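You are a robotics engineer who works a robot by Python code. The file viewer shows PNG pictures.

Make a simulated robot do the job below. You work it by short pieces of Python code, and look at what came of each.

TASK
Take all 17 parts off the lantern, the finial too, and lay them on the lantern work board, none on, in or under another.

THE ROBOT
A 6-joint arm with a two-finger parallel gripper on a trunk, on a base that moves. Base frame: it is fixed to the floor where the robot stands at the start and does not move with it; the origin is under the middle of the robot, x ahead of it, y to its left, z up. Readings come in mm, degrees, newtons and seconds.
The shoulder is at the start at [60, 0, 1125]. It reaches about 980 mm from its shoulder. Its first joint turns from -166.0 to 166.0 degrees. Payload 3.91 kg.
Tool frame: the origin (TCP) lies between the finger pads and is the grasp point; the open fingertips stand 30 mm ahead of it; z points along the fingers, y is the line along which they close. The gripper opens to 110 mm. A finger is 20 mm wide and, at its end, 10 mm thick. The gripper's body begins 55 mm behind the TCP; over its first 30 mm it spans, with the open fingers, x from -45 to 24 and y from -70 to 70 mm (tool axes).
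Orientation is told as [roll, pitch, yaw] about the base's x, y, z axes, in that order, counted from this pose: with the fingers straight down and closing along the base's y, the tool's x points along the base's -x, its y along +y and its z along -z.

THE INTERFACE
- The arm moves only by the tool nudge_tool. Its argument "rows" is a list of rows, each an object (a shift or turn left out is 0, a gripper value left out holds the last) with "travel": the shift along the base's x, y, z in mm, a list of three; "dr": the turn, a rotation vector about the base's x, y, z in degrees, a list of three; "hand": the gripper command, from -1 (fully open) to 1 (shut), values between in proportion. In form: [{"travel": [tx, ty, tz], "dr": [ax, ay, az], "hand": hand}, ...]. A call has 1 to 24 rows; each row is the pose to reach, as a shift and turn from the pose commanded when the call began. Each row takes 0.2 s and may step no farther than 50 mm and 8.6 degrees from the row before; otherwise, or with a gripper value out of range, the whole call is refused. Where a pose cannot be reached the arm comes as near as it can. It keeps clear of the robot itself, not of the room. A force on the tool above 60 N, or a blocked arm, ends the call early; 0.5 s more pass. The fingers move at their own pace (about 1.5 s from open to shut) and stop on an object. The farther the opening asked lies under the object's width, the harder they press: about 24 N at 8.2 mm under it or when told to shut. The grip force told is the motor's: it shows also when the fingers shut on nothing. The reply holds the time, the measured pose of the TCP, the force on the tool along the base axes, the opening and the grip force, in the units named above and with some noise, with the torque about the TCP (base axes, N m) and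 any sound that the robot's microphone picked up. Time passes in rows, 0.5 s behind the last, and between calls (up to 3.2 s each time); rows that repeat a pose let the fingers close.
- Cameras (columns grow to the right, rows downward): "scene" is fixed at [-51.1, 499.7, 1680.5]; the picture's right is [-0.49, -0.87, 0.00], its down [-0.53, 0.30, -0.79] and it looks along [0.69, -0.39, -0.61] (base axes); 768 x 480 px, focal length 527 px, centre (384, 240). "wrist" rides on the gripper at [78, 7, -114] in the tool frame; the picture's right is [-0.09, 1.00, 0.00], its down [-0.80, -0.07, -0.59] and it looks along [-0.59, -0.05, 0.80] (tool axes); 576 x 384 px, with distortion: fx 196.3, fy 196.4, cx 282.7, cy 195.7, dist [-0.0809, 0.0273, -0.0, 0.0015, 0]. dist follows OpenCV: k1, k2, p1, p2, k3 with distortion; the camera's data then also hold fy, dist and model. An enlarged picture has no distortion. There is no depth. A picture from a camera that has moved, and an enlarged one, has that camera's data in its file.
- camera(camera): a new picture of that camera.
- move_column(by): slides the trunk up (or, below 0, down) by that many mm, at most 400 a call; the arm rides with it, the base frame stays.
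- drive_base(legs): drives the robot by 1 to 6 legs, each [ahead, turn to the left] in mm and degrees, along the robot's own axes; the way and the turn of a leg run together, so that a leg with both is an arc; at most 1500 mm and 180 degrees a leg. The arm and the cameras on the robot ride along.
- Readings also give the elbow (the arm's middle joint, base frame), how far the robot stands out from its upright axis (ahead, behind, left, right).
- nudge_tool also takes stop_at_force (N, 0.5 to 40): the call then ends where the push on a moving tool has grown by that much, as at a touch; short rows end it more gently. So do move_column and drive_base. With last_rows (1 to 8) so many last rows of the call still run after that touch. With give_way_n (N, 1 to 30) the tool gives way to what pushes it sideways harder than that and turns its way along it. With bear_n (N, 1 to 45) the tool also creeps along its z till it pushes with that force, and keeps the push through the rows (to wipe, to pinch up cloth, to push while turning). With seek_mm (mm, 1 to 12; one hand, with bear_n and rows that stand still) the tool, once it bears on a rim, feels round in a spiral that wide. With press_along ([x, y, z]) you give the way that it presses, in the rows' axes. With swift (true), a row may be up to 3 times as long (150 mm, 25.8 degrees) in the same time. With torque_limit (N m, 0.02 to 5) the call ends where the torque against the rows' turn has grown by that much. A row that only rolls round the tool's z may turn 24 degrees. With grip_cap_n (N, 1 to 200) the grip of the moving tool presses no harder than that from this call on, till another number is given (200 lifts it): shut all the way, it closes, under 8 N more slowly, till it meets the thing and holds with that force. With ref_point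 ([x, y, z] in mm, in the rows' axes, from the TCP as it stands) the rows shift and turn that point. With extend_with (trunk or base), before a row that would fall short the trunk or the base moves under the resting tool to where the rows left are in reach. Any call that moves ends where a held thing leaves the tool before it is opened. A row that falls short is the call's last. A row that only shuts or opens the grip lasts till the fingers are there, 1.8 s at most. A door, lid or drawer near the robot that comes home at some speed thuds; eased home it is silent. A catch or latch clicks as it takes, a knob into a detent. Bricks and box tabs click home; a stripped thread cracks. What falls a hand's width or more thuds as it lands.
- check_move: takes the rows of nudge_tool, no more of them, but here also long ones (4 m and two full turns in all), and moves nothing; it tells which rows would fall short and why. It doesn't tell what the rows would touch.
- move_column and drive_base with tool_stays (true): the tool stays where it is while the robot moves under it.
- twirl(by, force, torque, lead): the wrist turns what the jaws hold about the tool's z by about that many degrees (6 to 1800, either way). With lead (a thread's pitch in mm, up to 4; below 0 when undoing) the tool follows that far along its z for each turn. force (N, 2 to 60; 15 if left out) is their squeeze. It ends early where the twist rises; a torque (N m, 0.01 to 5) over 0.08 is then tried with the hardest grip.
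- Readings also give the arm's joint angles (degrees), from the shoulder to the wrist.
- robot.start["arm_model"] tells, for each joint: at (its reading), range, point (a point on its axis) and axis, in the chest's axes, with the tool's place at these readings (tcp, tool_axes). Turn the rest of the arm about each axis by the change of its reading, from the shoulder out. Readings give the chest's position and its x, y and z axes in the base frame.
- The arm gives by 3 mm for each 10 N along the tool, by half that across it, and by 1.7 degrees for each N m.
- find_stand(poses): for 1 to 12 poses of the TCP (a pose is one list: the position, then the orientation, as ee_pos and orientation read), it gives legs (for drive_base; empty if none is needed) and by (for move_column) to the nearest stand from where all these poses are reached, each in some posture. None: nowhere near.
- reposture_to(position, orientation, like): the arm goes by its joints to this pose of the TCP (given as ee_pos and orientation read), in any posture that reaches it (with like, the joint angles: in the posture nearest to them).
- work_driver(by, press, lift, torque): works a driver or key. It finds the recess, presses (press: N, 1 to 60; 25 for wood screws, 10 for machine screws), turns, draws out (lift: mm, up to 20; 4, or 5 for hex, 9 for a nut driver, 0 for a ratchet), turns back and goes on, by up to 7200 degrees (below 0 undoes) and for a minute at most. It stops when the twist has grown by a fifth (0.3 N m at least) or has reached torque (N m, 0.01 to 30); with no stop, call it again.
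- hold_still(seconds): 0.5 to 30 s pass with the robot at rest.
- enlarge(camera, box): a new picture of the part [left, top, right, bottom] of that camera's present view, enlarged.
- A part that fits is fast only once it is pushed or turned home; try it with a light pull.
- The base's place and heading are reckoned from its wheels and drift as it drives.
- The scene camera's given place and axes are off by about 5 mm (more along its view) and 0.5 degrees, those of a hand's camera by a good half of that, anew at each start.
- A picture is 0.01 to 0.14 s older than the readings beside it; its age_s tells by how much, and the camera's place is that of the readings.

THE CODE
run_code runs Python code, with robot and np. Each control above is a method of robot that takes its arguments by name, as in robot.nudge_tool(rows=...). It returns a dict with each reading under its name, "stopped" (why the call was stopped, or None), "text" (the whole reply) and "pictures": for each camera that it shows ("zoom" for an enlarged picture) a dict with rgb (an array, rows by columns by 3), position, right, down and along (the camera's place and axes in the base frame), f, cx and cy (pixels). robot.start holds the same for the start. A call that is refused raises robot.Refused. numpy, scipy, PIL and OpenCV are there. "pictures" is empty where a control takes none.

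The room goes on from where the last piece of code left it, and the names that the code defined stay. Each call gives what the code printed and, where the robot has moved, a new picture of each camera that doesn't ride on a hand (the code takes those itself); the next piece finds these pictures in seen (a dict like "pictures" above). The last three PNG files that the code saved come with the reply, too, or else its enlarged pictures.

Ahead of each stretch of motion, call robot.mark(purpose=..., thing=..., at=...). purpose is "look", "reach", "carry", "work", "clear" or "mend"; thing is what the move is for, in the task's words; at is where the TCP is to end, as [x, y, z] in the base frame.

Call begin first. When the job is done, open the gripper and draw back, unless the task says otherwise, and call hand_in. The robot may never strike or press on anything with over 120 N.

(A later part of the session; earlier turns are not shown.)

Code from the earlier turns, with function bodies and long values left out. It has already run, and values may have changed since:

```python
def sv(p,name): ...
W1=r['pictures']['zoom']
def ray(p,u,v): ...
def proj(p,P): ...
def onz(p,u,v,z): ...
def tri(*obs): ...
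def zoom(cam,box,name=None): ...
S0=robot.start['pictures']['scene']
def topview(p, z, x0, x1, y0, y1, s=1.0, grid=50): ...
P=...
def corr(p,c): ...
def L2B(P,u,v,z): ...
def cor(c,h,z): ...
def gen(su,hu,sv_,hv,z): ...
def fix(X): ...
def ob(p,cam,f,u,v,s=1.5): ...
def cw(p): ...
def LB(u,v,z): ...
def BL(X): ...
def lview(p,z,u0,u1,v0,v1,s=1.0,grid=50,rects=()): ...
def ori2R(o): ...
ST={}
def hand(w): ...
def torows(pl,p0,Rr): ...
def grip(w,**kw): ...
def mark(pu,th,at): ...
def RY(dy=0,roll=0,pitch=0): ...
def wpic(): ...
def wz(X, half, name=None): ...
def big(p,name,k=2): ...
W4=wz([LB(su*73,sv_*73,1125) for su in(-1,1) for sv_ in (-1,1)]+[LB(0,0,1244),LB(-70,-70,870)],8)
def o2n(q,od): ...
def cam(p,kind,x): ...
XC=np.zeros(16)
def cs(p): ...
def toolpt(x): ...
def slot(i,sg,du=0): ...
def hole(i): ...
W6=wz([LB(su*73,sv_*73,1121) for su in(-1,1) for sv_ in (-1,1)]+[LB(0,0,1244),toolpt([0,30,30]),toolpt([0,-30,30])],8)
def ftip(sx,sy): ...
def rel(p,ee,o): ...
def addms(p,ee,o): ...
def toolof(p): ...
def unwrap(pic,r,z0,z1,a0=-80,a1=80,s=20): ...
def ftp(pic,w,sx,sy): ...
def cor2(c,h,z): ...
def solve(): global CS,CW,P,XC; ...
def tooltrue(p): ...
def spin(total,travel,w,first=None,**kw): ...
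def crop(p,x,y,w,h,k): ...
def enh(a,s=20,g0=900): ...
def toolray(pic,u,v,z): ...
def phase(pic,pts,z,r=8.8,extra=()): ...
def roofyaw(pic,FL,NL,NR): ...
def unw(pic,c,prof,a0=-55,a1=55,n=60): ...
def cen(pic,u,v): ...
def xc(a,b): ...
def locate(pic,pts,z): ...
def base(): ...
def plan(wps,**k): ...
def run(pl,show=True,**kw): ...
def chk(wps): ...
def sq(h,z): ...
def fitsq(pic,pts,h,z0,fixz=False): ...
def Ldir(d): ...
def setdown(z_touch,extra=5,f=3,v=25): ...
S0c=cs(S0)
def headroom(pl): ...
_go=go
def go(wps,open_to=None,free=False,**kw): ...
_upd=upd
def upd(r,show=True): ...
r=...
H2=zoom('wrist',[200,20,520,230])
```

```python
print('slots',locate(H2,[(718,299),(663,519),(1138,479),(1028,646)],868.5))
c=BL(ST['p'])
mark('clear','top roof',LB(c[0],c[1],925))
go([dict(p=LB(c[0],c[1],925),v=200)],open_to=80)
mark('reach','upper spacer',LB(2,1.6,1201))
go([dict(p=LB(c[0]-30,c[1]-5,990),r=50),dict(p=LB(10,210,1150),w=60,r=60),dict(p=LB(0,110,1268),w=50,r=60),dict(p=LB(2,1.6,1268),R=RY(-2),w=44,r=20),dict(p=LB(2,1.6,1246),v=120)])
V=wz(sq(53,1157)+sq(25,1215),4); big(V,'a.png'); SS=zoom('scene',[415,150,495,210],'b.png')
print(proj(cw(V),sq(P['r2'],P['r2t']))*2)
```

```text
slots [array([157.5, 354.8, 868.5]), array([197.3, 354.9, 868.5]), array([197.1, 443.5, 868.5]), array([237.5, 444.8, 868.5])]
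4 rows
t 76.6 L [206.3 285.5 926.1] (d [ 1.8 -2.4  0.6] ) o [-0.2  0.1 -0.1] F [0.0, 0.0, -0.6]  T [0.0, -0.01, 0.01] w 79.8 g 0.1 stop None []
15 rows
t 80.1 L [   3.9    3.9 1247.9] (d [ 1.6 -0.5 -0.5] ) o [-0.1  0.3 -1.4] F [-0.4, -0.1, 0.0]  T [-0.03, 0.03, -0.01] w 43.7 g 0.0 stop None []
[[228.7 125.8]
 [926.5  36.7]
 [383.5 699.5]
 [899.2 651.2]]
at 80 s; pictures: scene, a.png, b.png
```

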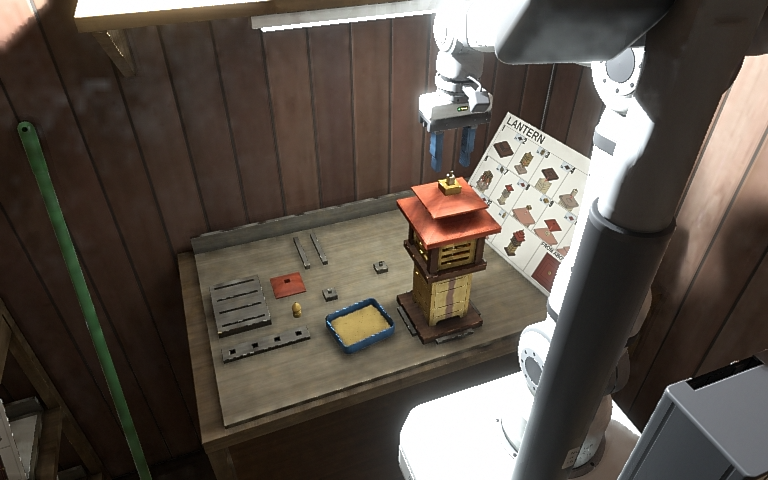

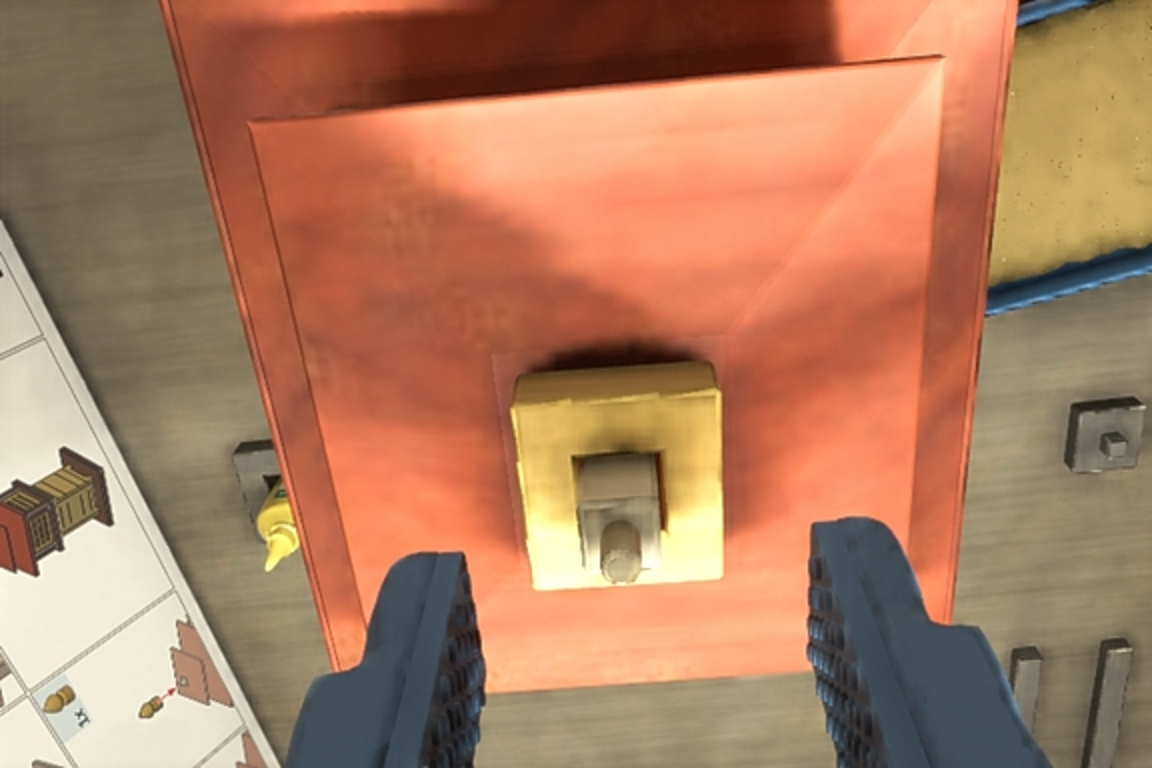

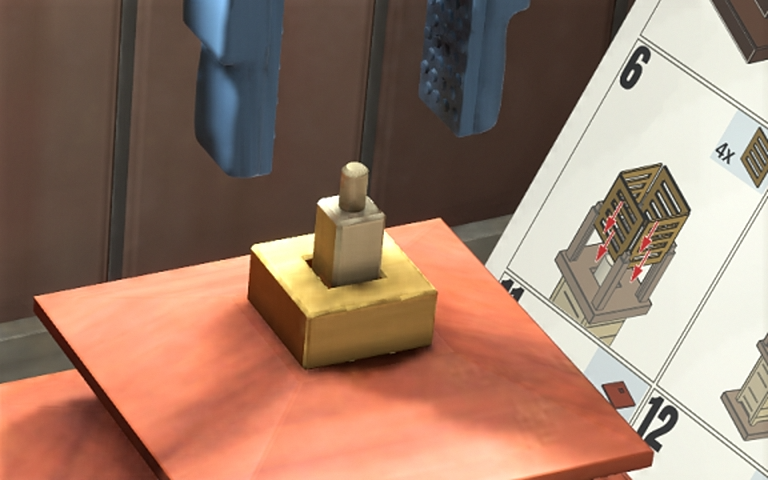

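```python
d2,y2=fitsq(V,{'NR':(248,123),'NL':(944,57)},P['r2'],P['r2t']-0.8,fixz=True)
ds,ys=fitsq(V,{'NR':(511,408),'NL':(722,390),'FR':(534,590),'FL':(723,579)},14.3,1185.8)
ds,ys=fitsq(V,{'NR':(511,408),'NL':(722,390),'FR':(534,590),'FL':(723,579)},14.0,1185.8)
print(proj(cs(SS),[LB(2-14,1.6+14,z) for z in (1186,1174,1172,1170)]))
def rebase():
    # call the commanded pose by what the hand camera says it is
    q,R=tooltrue(ST['pic']);ST['c']=(q,base()[1])
```

```text
centre [   1.5    1.4 1156.5] yaw -1.6 res 0.4 tool [   3.     4.  1248.1] rel [ -1.6  -2.6 -91.6]
centre [  -4.3    2.4 1198.7] yaw -2.1 res 2.1 tool [   3.     4.  1248.1] rel [ -7.3  -1.7 -49.4]
centre [  -5.7    2.5 1202. ] yaw -2.1 res 2.1 tool [   3.     4.  1248.1] rel [ -8.7  -1.5 -46.1]
[[311.7 303.4]
 [307.6 349.6]
 [306.9 357.2]
 [306.3 364.8]]
at 80 s; pictures: none, as the robot has not moved
```

```python
ds,ys=fitsq(V,{'NR':(511,408),'NL':(722,390),'FR':(534,590),'FL':(723,579)},15.4,1185.8)
rebase()
mark('reach','upper spacer',LB(1.5,1.8,1204))
go([dict(p=LB(1.5,1.8,1204),R=RY(-1.8),v=110)])
r=grip(0)
assert 27<r['grip_width']<33
mark('carry','upper spacer',LB(-5,292,886))
r=go([dict(p=LB(1.5,1.8,1256),v=70,r=12),dict(p=LB(-5,170,1250),r=90),dict(p=LB(-5,292,1000),R=RY(),r=60),dict(p=LB(-5,292,895))])
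assert not r['stopped'] and r['grip_width']>25
setdown(885.5)
H3=zoom('wrist',[170,20,490,230]); big(H3,'a.png')
zoom('scene',[260,300,360,400],'b.png');
```

```text
centre [   1.     1.9 1186.7] yaw -2.1 res 2.2 tool [   3.     4.  1248.1] rel [ -2.1  -2.1 -61.5]
4 rows
t 81.3 L [   1.2   -1.2 1202.2] (d [ 1.5 -2.  -0.7] ) o [-0.1  0.3 -1.5] F [-0.3, 1.0, 0.2]  T [-0.03, 0.03, -0.02] w 43.7 g 0.1 stop None []
t 82.4 L [   1.2   -1.  1202.2] (d [ 1.5 -2.  -0.6] ) o [-0.1  0.3 -1.5] F [-0.4, 0.3, 0.5] [0.0, 0.35, 0.06] T [0.01, -0.04, 0.02] w 31.6 g 24.0 stop None []
17 rows
t 86.3 L [ -7.  288.6 893.8] (d [ 2.9 -1.2 -0.3] ) o [-0.   0.2  0.1] F [0.2, 0.6, -0.2]  T [0.0, 0.0, -0.01] w 31.6 g 24.3 stop None []
3 rows
t 87.5 L [ -7.1 287.9 885.5] (d [2.1 0.  0.6] ) o [0.  0.2 0.1] F [0.4, -0.2, 1.3]  T [0.03, -0.03, 0.01] w 31.6 g 23.9 stop stopped in row 3: the force on the tool changed by as much as was asked; the commanded pose now lies on the row's line, as far along as the tool got []
at 88 s; pictures: scene, a.png, b.png
```

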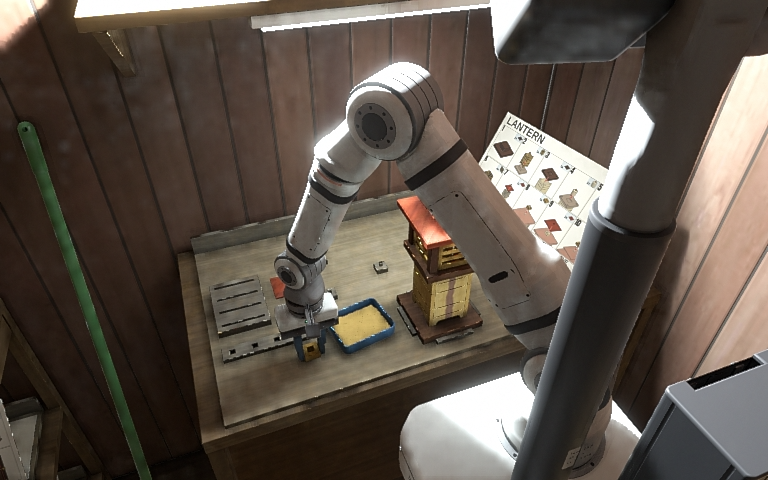

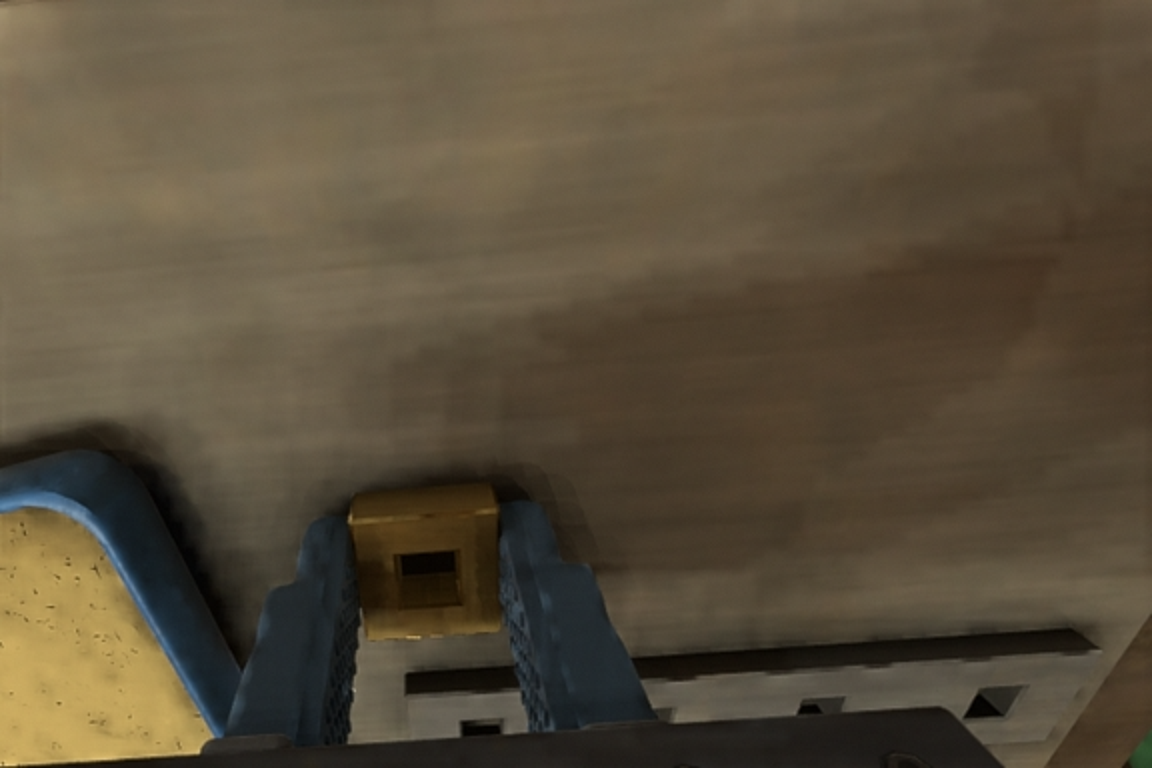

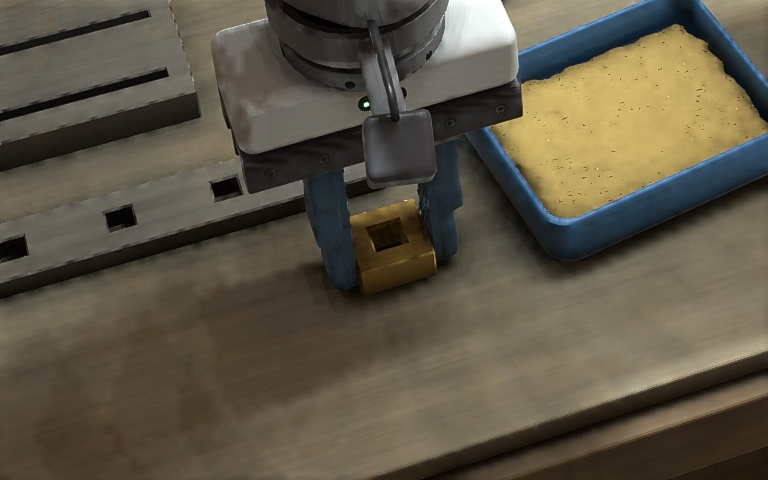

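```python
def run(pl,show=True,**kw):
    p0,Rr=base()
    while pl:
        n=len(pl) if len(pl)<=24 else min(24,len(pl)-4)
        ch,pl=pl[:n],pl[n:];ps=p0
        r=upd(robot.nudge_tool(rows=torows(ch,p0,Rr),**kw),show and (not pl))
        ST['cmdw']=ch[-1][2];p0,Rr=ch[-1][0],ch[-1][1];ST['c']=(p0,Rr)
        if r['stopped']:
            if 'on the row' in r['stopped']:
                pts=np.array([ps]+[c[0] for c in ch]);t=np.linspace(0,len(ch),400);X=np.stack([np.interp(t,np.arange(len(pts)),pts[:,j]) for j in range(3)],1)
                i=np.argmin(np.linalg.norm(X-ST['p'],axis=1));ST['c']=(X[i],ch[min(len(ch)-1,int(t[i]))][1])
            else: ST['c']=None
            if pl or not show: upd(r)
            return r
    e=ST['p']-ST['c'][0];print('   track err',BL(ST['p'])-BL(ST['c'][0]))
    ST['c']=(ST['c'][0]+0.2*e,ST['c'][1])
    return r
ST['c']=(LB(-6.3,289,885.5),RY())
c=BL(base()[0])
mark('clear','upper spacer',LB(c[0],c[1],925))
go([dict(p=LB(c[0],c[1],925),v=200)],open_to=44)
mark('reach','middle roof',LB(1.5,1.4,1181))
go([dict(p=LB(-5,270,1050),w=70,r=70),dict(p=LB(0,150,1250),w=110,r=70),dict(p=LB(1.5,1.4,1262),R=RY(-1.6),w=110,r=25),dict(p=LB(1.5,1.4,1196),v=90)])
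V=wz(sq(62,1157)+sq(62,1170),4); big(V,'a.png'); SS=zoom('scene',[395,150,505,230],'b.png')
print(proj(cw(V),sq(P['r2'],P['r2t']))*2)
```

```text
4 rows
t 89.2 L [ -7.2 288.6 924.6] (d [ 2.5 -2.5  0.3] ) o [-0.   0.2  0.1] F [-0.8, 0.3, 0.9]  T [0.04, 0.03, -0.01] w 44.4 g 0.1 stop None []
   track err [-0.9 -0.4 -0.4]
16 rows
t 92.8 L [   0.3    2.2 1195. ] (d [ 0.7 -0.4 -1.9] ) o [ 0.   0.3 -1.2] F [-1.1, 0.9, -0.3]  T [-0.04, 0.0, -0.01] w 110.0 g 0.0 stop None []
   track err [-1.2  0.8 -1. ]
[[248.  189. ]
 [915.7 109.1]
 [405.3 673.7]
 [861.9 636.3]]
at 93 s; pictures: scene, a.png, b.png
```

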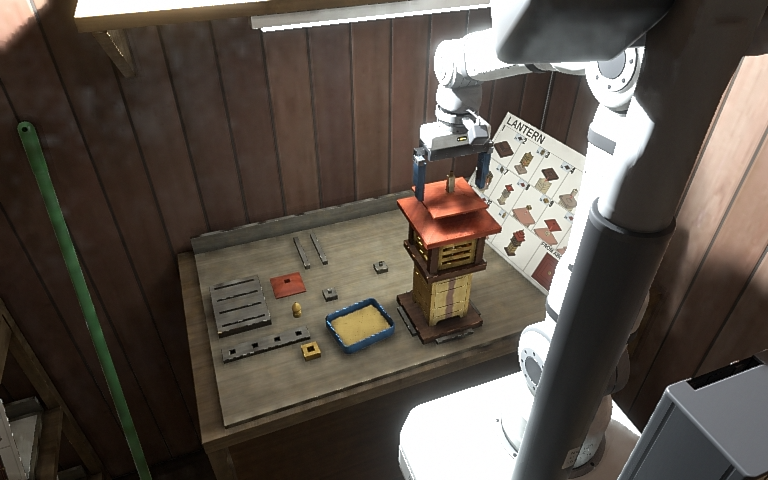

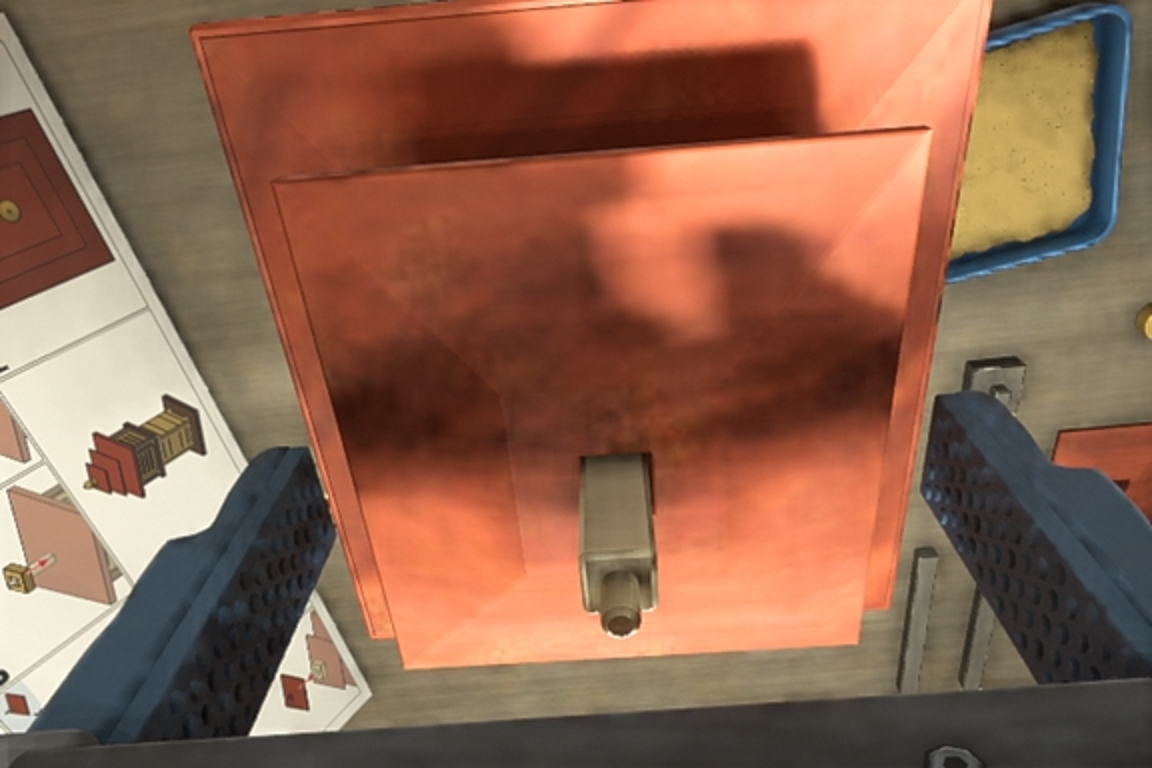

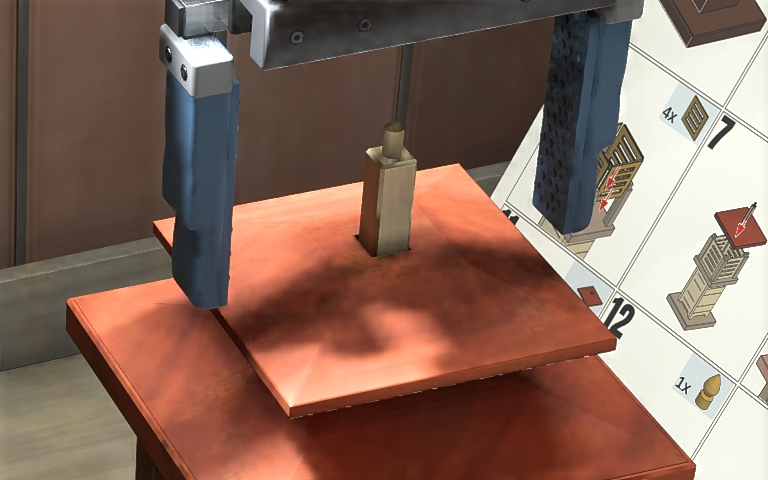

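```python
d2,y2=fitsq(V,{'NR':(273,182),'NL':(932,128),'FR':(404,668),'FL':(859,643)},P['r2'],P['r2t'])
print('finger check',proj(cw(V),[tooltrue(V)[0]+tooltrue(V)[1].apply([10,sy*(55+P['fg']),30]) for sy in (-1,1)])*2)
print(BL(base()[0]))
```

```text
centre [   1.4    1.7 1155.7] yaw -2.0 res 1.6 tool [  -0.1    2.3 1195.9] rel [  1.5  -0.6 -40.3]
finger check [[306.  445.1]
 [937.5 394.6]]
[   1.3    1.6 1195.8]
at 93 s; pictures: none, as the robot has not moved
```

```python
mark('reach','middle roof',LB(1.8,1.4,1179.5))
r=go([dict(p=LB(1.8,1.4,1179.5),R=RY(-2.2),v=25)],stop_at_force=4)
assert not r['stopped']
r=grip(0)
assert 101<r['grip_width']<107
V=wz(sq(62,1157)+sq(62,1170),4); big(V,'a.png'); SS=zoom('scene',[395,150,505,230],'b.png')
```

```text
4 rows
t 94.0 L [   1.9    0.8 1180. ] (d [ 0.8 -1.1 -0.1] ) o [-0.   0.2 -1.7] F [0.2, -0.5, 0.3]  T [-0.01, -0.02, 0.06] w 110.0 g 0.1 stop None []
   track err [ 0.1 -0.6  0.5]
t 95.1 L [   1.3    0.6 1179.5] (d [ 1.9 -0.9  0.2] ) o [-0.   0.2 -2.1] F [0.5, -0.1, 0.9] [0.04, 0.1, 0.21] T [0.0, -0.01, 0.02] w 105.6 g 23.4 stop None []
at 95 s; pictures: scene, a.png, b.png
```

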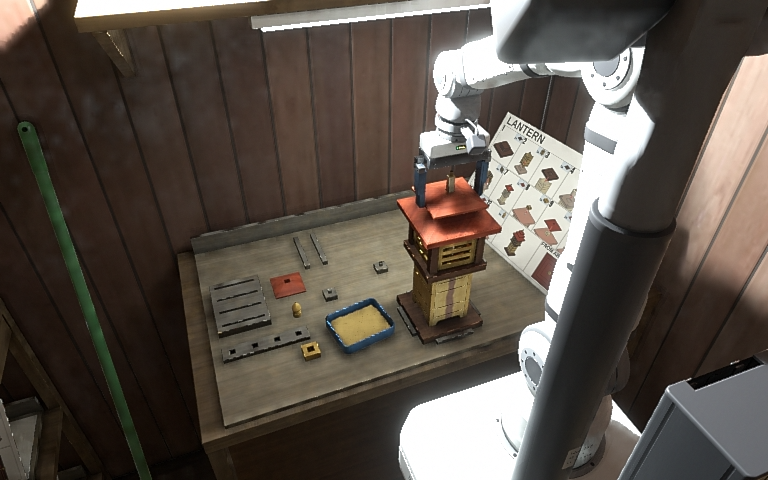

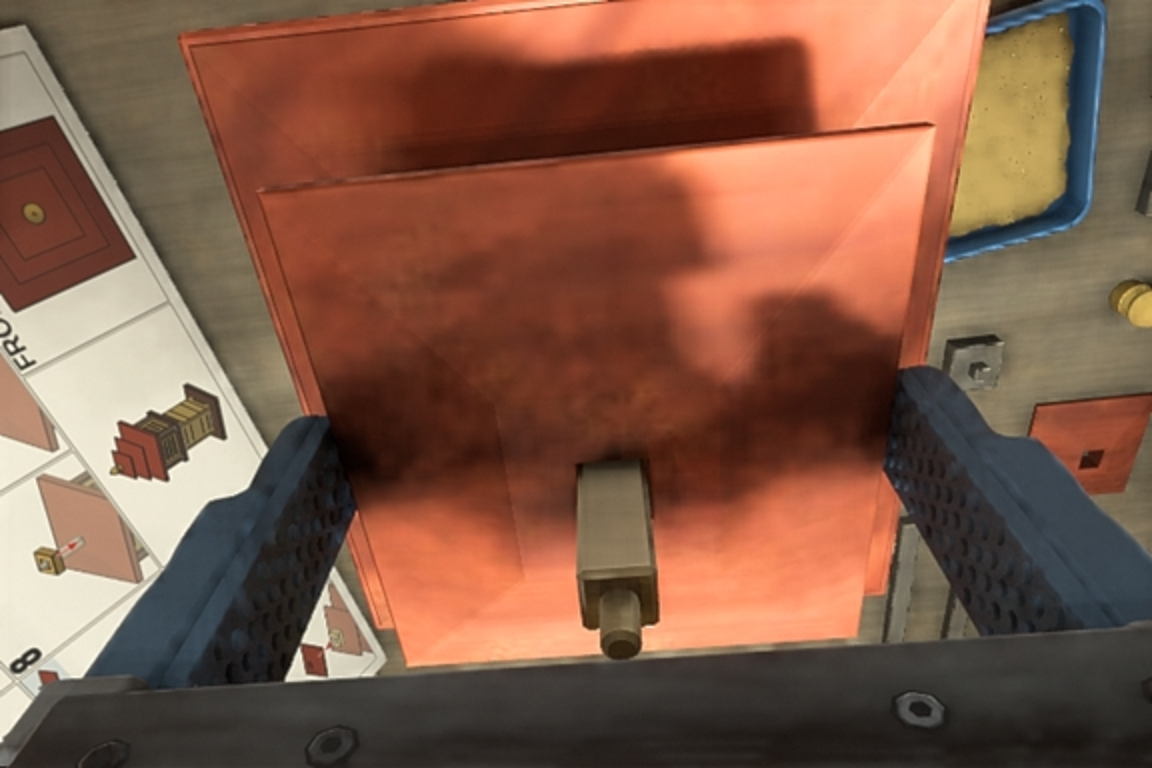

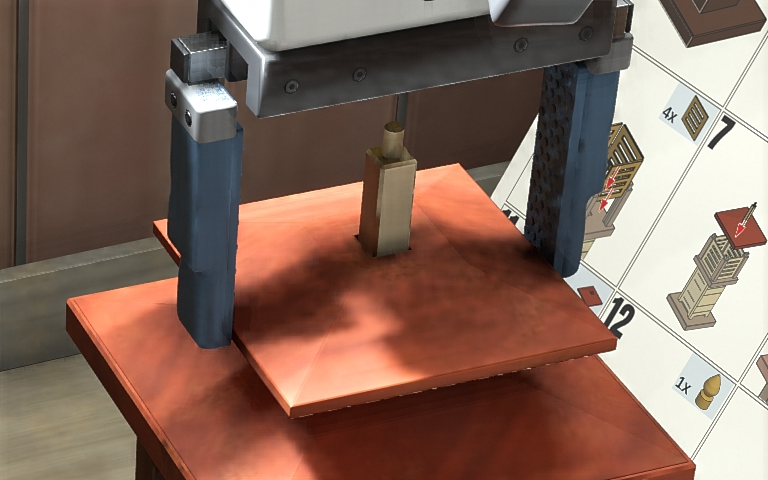

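```python
c=BL(base()[0])
mark('carry','middle roof',LB(-38,400,883))
r=go([dict(p=LB(c[0],c[1],1258),v=65,r=10),dict(p=LB(-15,220,1250),r=100),dict(p=LB(-38,400,1000),R=RY(),r=60),dict(p=LB(-38,400,893))])
assert not r['stopped'] and r['grip_width']>100
setdown(882.5)
H3=zoom('wrist',[170,20,430,230]); big(H3,'a.png')
zoom('scene',[200,310,340,430],'b.png');
```

```text
22 rows
t 100.0 L [-39.9 399.8 892.8] (d [ 1.7 -0.6  0.4] ) o [-0.1  0.4  0.3] F [0.7, -0.7, -1.4]  T [-0.01, 0.02, 0.0] w 105.6 g 24.4 stop None []
   track err [-1.9 -0.2 -0.2]
4 rows
t 101.4 L [-38.3 399.3 882.8] (d [ 2.9 -0.9  1.3] ) o [0.  0.3 0.3] F [-0.6, -0.1, 0.3]  T [0.04, -0.04, 0.03] w 105.6 g 23.8 stop stopped in row 4: the force on the tool changed by as much as was asked; the commanded pose now lies on the row's line, as far along as the tool got []
at 101 s; pictures: scene, a.png, b.png
```

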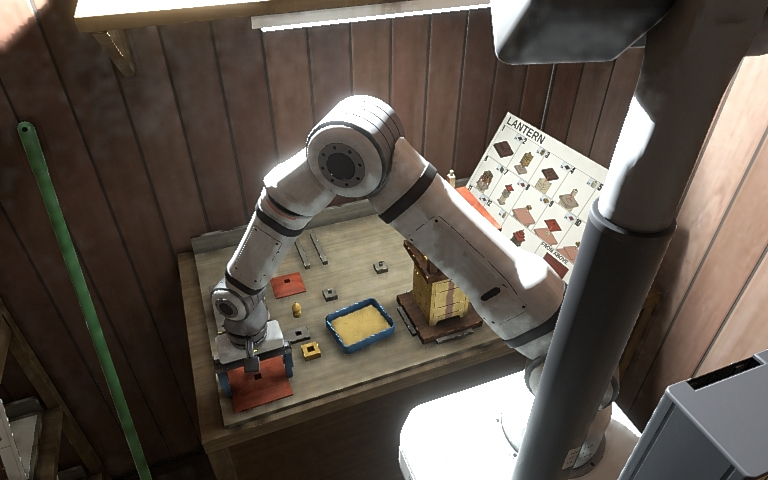

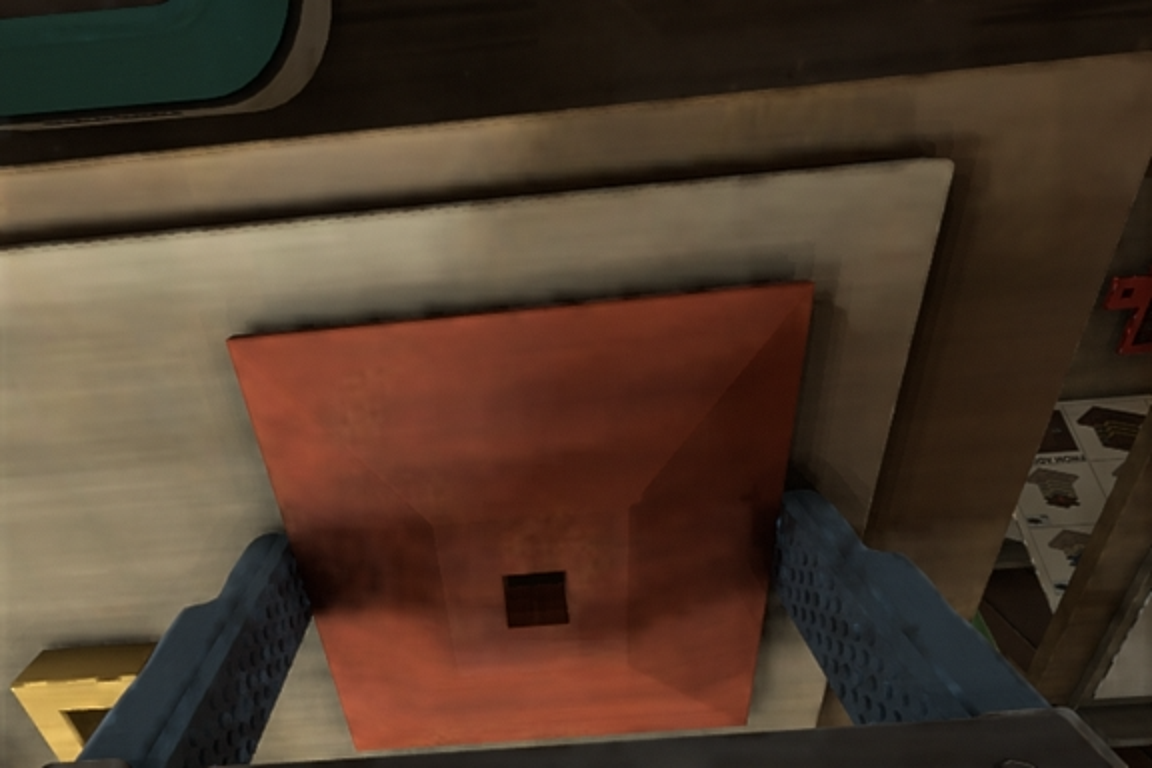

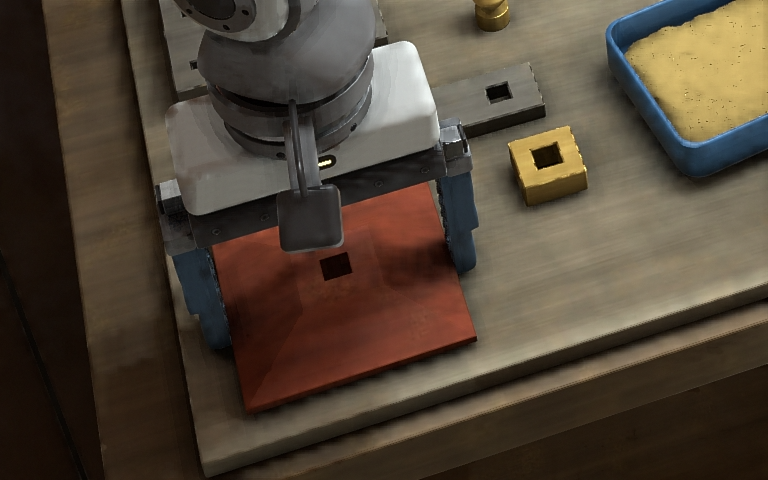

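```python
c=BL(base()[0])
mark('clear','middle roof',LB(c[0],c[1],925))
go([dict(p=LB(c[0],c[1],925),v=150)],open_to=110)
mark('reach','lower spacer',LB(1.5,1.4,1171.5))
go([dict(p=LB(-33,370,1040),w=90,r=70),dict(p=LB(-3,150,1250),w=55,r=80),dict(p=LB(1.5,1.4,1262),R=RY(-2),w=48,r=22),dict(p=LB(1.5,1.4,1195),v=130)])
V=wz(sq(73,1120),4); big(V,'a.png'); SS=zoom('scene',[405,150,495,220],'b.png')
```

```text
4 rows
t 102.8 L [-38.8 399.7 924.9] (d [ 2.3 -0.1  0.2] ) o [0.  0.3 0.3] F [0.0, -0.3, -0.2]  T [0.0, -0.02, 0.02] w 110.0 g 0.1 stop None []
   track err [-0.5 -0.3 -0.1]
17 rows
t 106.8 L [  -1.7    1.1 1194.7] (d [ 1.1 -2.3  0.3] ) o [ 0.2 -0.1 -1.9] F [-0.5, -0.2, -1.2]  T [-0.01, -0.04, 0.03] w 47.5 g 0.0 stop None []
   track err [-3.2 -0.3 -0.3]
at 107 s; pictures: scene, a.png, b.png
```

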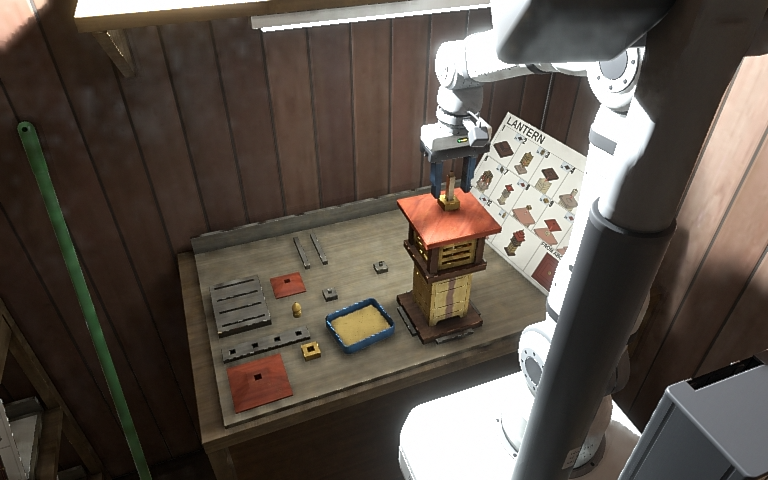

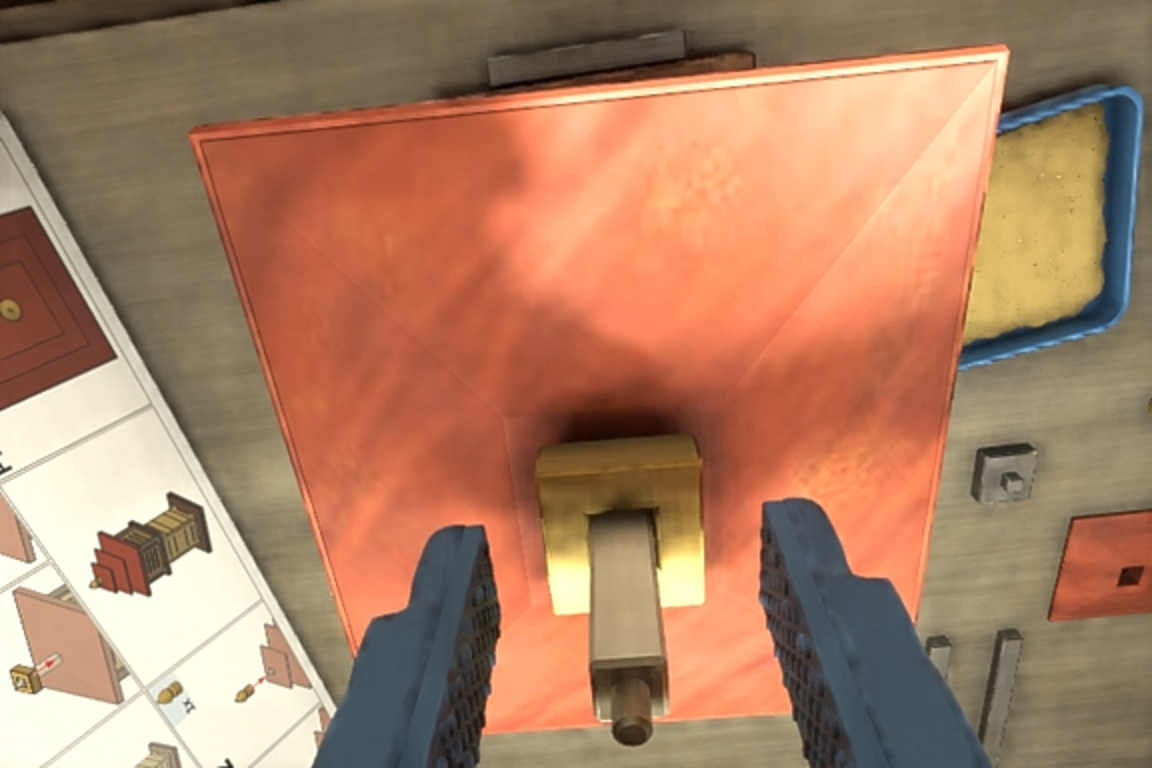

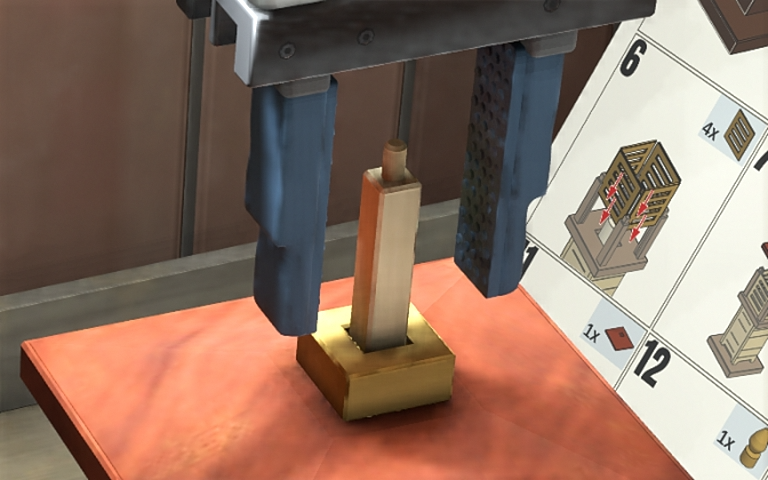

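```python
ds,ys=fitsq(V,{'NR':(536,478),'NL':(702,464),'FR':(555,614),'FL':(704,604)},15.6,1152.5,fixz=True)
d1,y1=fitsq(V,{'NR':(189,133),'NL':(1008,49)},P['r1'],1118.7,fixz=True)
mark('reach','lower spacer',LB(2,1.5,1171.5))
go([dict(p=LB(2,1.5,1171.5),R=RY(-2),w=44,v=80)])
r=grip(0)
assert 29<r['grip_width']<34
mark('carry','lower spacer',LB(-68,290,886))
r=go([dict(p=LB(2,1.5,1258),v=70,r=10),dict(p=LB(-25,170,1250),r=90),dict(p=LB(-68,290,1000),R=RY(),r=60),dict(p=LB(-68,290,896))])
assert not r['stopped'] and r['grip_width']>25
setdown(885.5)
zoom('scene',[240,310,380,430],'b.png');
```

```text
centre [   0.2    2.  1152.5] yaw -2.1 res 3.6 tool [  -2.3    2.2 1194.5] rel [  2.6  -0.2 -42. ]
centre [   1.2    1.6 1118.7] yaw -2.0 res 0.7 tool [  -2.3    2.2 1194.5] rel [  3.6  -0.5 -75.8]
3 rows
t 107.8 L [   1.9    2.  1170.5] (d [0.7 0.2 1. ] ) o [ 0.2 -0.1 -1.9] F [0.3, 0.4, 0.0]  T [-0.01, 0.0, 0.02] w 44.7 g 0.1 stop None []
   track err [-0.1  0.5 -1. ]
t 108.5 L [   1.9    1.8 1170.5] (d [0.7 0.2 1. ] ) o [ 0.1 -0.1 -1.9] F [-0.2, 0.2, 0.6] [-0.08, 0.14, 0.29] T [0.02, -0.02, -0.01] w 31.5 g 23.2 stop None []
20 rows
t 112.9 L [-67.1 290.3 896.1] (d [ 1.7 -0.3 -0.4] ) o [-0.1  0.1  0.4] F [-0.1, 0.1, -0.3]  T [-0.02, 0.01, 0.0] w 31.5 g 24.1 stop None []
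   track err [0.9 0.3 0.1]
4 rows
t 114.3 L [-67.7 290.7 885.7] (d [ 0.7 -0.7 -0.7] ) o [-0.1 -0.   0.4] F [-0.8, 0.3, 0.5]  T [0.01, -0.03, 0.0] w 31.5 g 23.9 stop stopped in row 4: the force on the tool changed by as much as was asked; the commanded pose now lies on the row's line, as far along as the tool got []
at 114 s; pictures: scene, b.png
```

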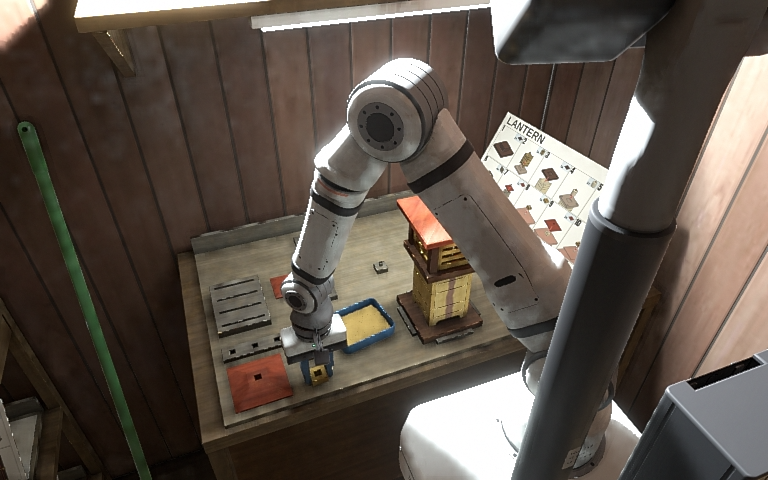

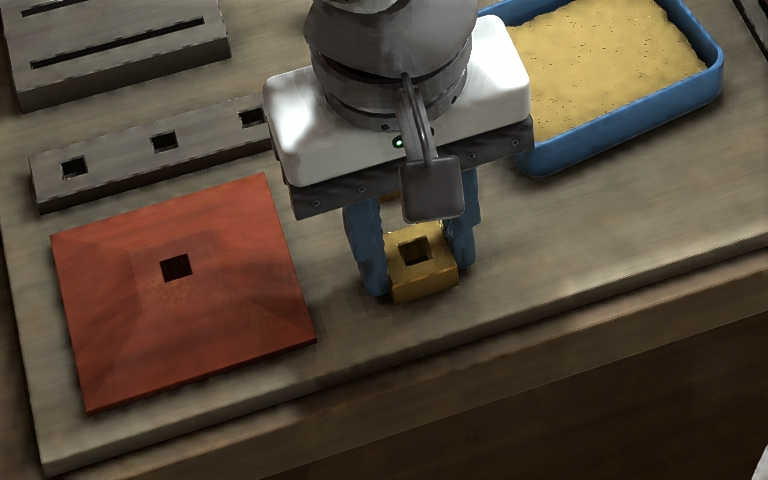

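```python
c=BL(base()[0])
mark('clear','lower spacer',LB(c[0],c[1],925))
go([dict(p=LB(c[0],c[1],925),v=200)],open_to=44)
mark('reach','big roof',LB(1.8,1.5,1174))
go([dict(p=LB(-60,270,1040),r=70),dict(p=LB(-10,130,1250),w=36,r=70),dict(p=LB(1.8,1.5,1260),R=RY(-2),w=32,r=20),dict(p=LB(1.8,1.5,1174),w=28,v=110)])
V=wz(sq(73,1120),4); big(V,'a.png'); SS=zoom('scene',[395,160,505,250],'b.png')
```

```text
4 rows
t 115.8 L [-67.9 290.9 926.2] (d [ 2.6  0.3 -0.3] ) o [-0.   0.   0.4] F [0.4, -0.8, 0.1]  T [-0.02, -0.04, -0.05] w 44.5 g 0.0 stop None []
   track err [-0.1  0.8  1.2]
17 rows
t 119.8 L [   3.7    1.5 1175.3] (d [ 2.8 -1.6  0.2] ) o [-0.1  0.1 -1.7] F [0.1, 0.0, -0.3]  T [0.01, 0.0, 0.01] w 28.5 g 0.1 stop None []
   track err [1.9 0.  1.3]
at 120 s; pictures: scene, a.png, b.png
```

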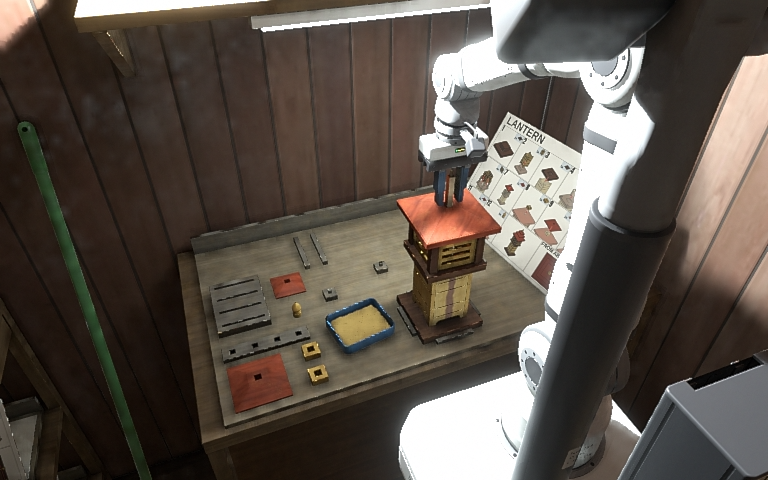

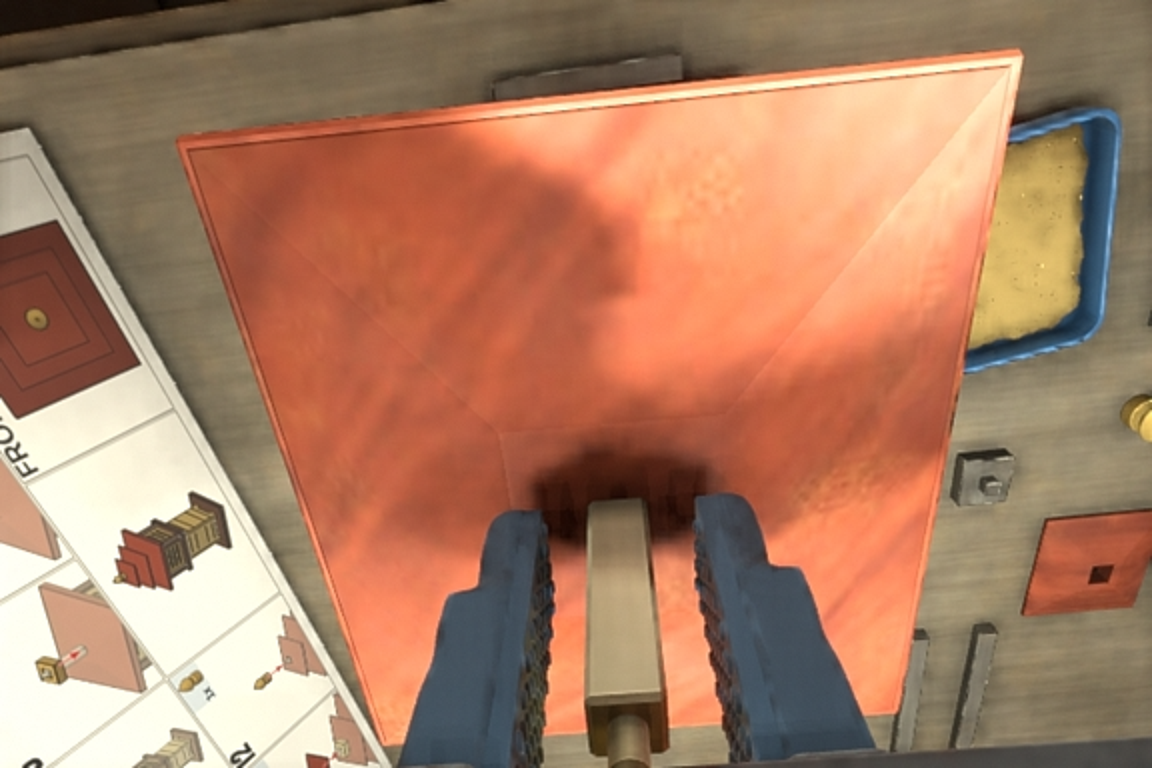

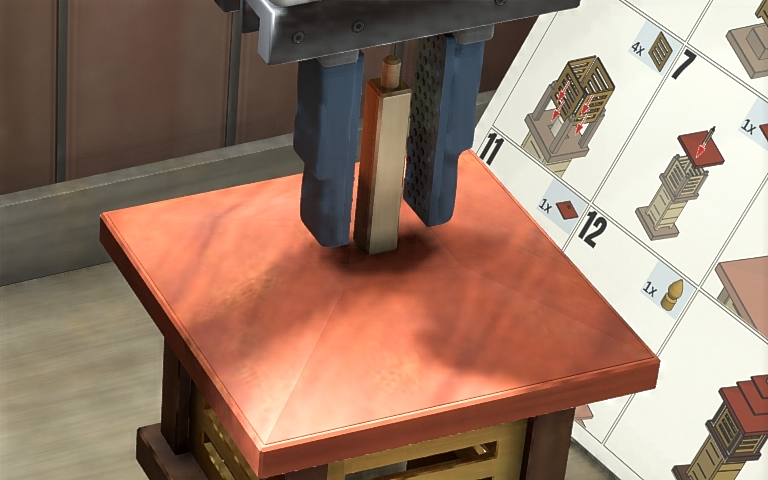

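```python
r=grip(0)
assert 9<r['grip_width']<15
c=BL(base()[0])
mark('carry','big roof',LB(300,-72,921))
r=go([dict(p=LB(c[0],c[1],1214),v=60)])
SS=zoom('scene',[385,170,515,290],'b.png')
wps=[dict(p=LB(0,-172,1214),r=35),dict(p=LB(40,-172,1110),r=50),dict(p=LB(210,-140,1070),r=60),dict(p=LB(300,-72,990),R=RY(),r=35),dict(p=LB(300,-72,931))]
chk(wps)
```

```text
t 120.4 L [   2.1    1.3 1174.9] (d [ 2.  -2.8  0.6] ) o [-0.1  0.1 -1.6] F [0.6, -1.0, -0.8] [-0.3, 0.14, 0.3] T [0.07, -0.06, 0.02] w 11.8 g 23.9 stop None []
4 rows
t 121.7 L [   2.7    2.5 1214. ] (d [ 0.7 -2.2  0.4] ) o [-0.2  0.2 -1.7] F [0.4, -0.5, -2.4]  T [0.0, -0.01, 0.01] w 11.8 g 24.0 stop None []
   track err [0.5 1.  0. ]
every row is in reach
at 122 s; pictures: scene, b.png
```

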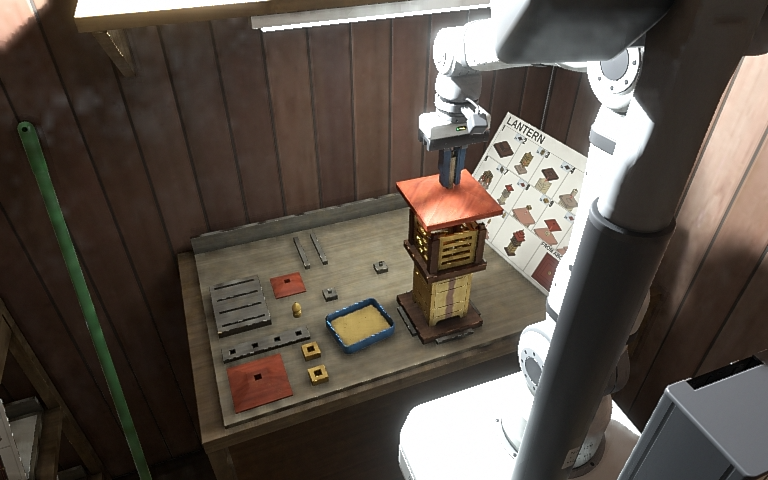

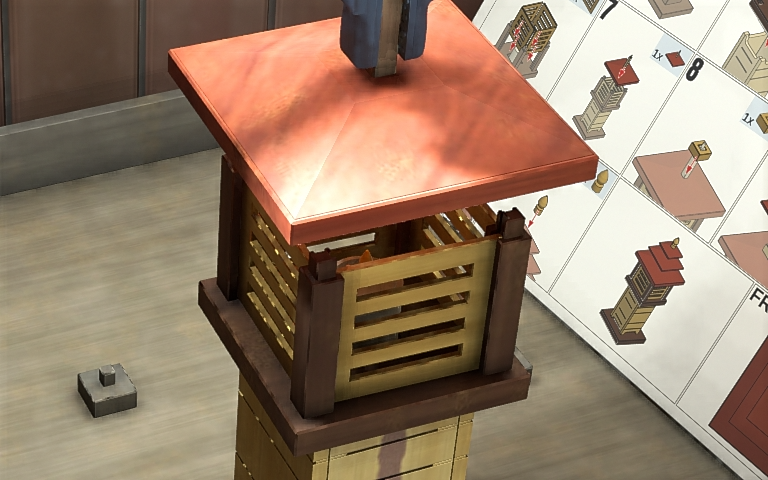

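```python
g,e=tri((cam(W1,'w0',XC),124,248),(cw(W4),131/2,714/2),(cw(W6),294/2,628/2));print('glue tip',BL(g),e)
assert g[2]<975
r=go(wps)
assert not r['stopped'] and r['grip_width']>9
setdown(920,extra=6,f=4)
big(wpic(),'a.png'); zoom('scene',[370,170,520,290],'b.png');
```

```text
glue tip [ 116.9 -147.2  950.5] [0.6, 0.9, 0.4]
16 rows
t 125.5 L [300.4 -72.5 928.9] (d [ 2.  -1.2  0.7] ) o [-0.1  0.1  0.1] F [-0.7, 0.3, -3.3]  T [0.0, -0.01, 0.01] w 11.8 g 23.9 stop None []
   track err [ 0.4 -0.5 -2.1]
4 rows
t 126.9 L [302.  -72.2 921.4] (d [ 2.  -1.1  1. ] ) o [-0.  -0.   0.2] F [-0.6, 1.0, -1.2]  T [-0.14, -0.09, 0.01] w 11.8 g 23.7 stop stopped in row 4: the force on the tool changed by as much as was asked; the commanded pose now lies on the row's line, as far along as the tool got []
at 127 s; pictures: scene, a.png, b.png
```

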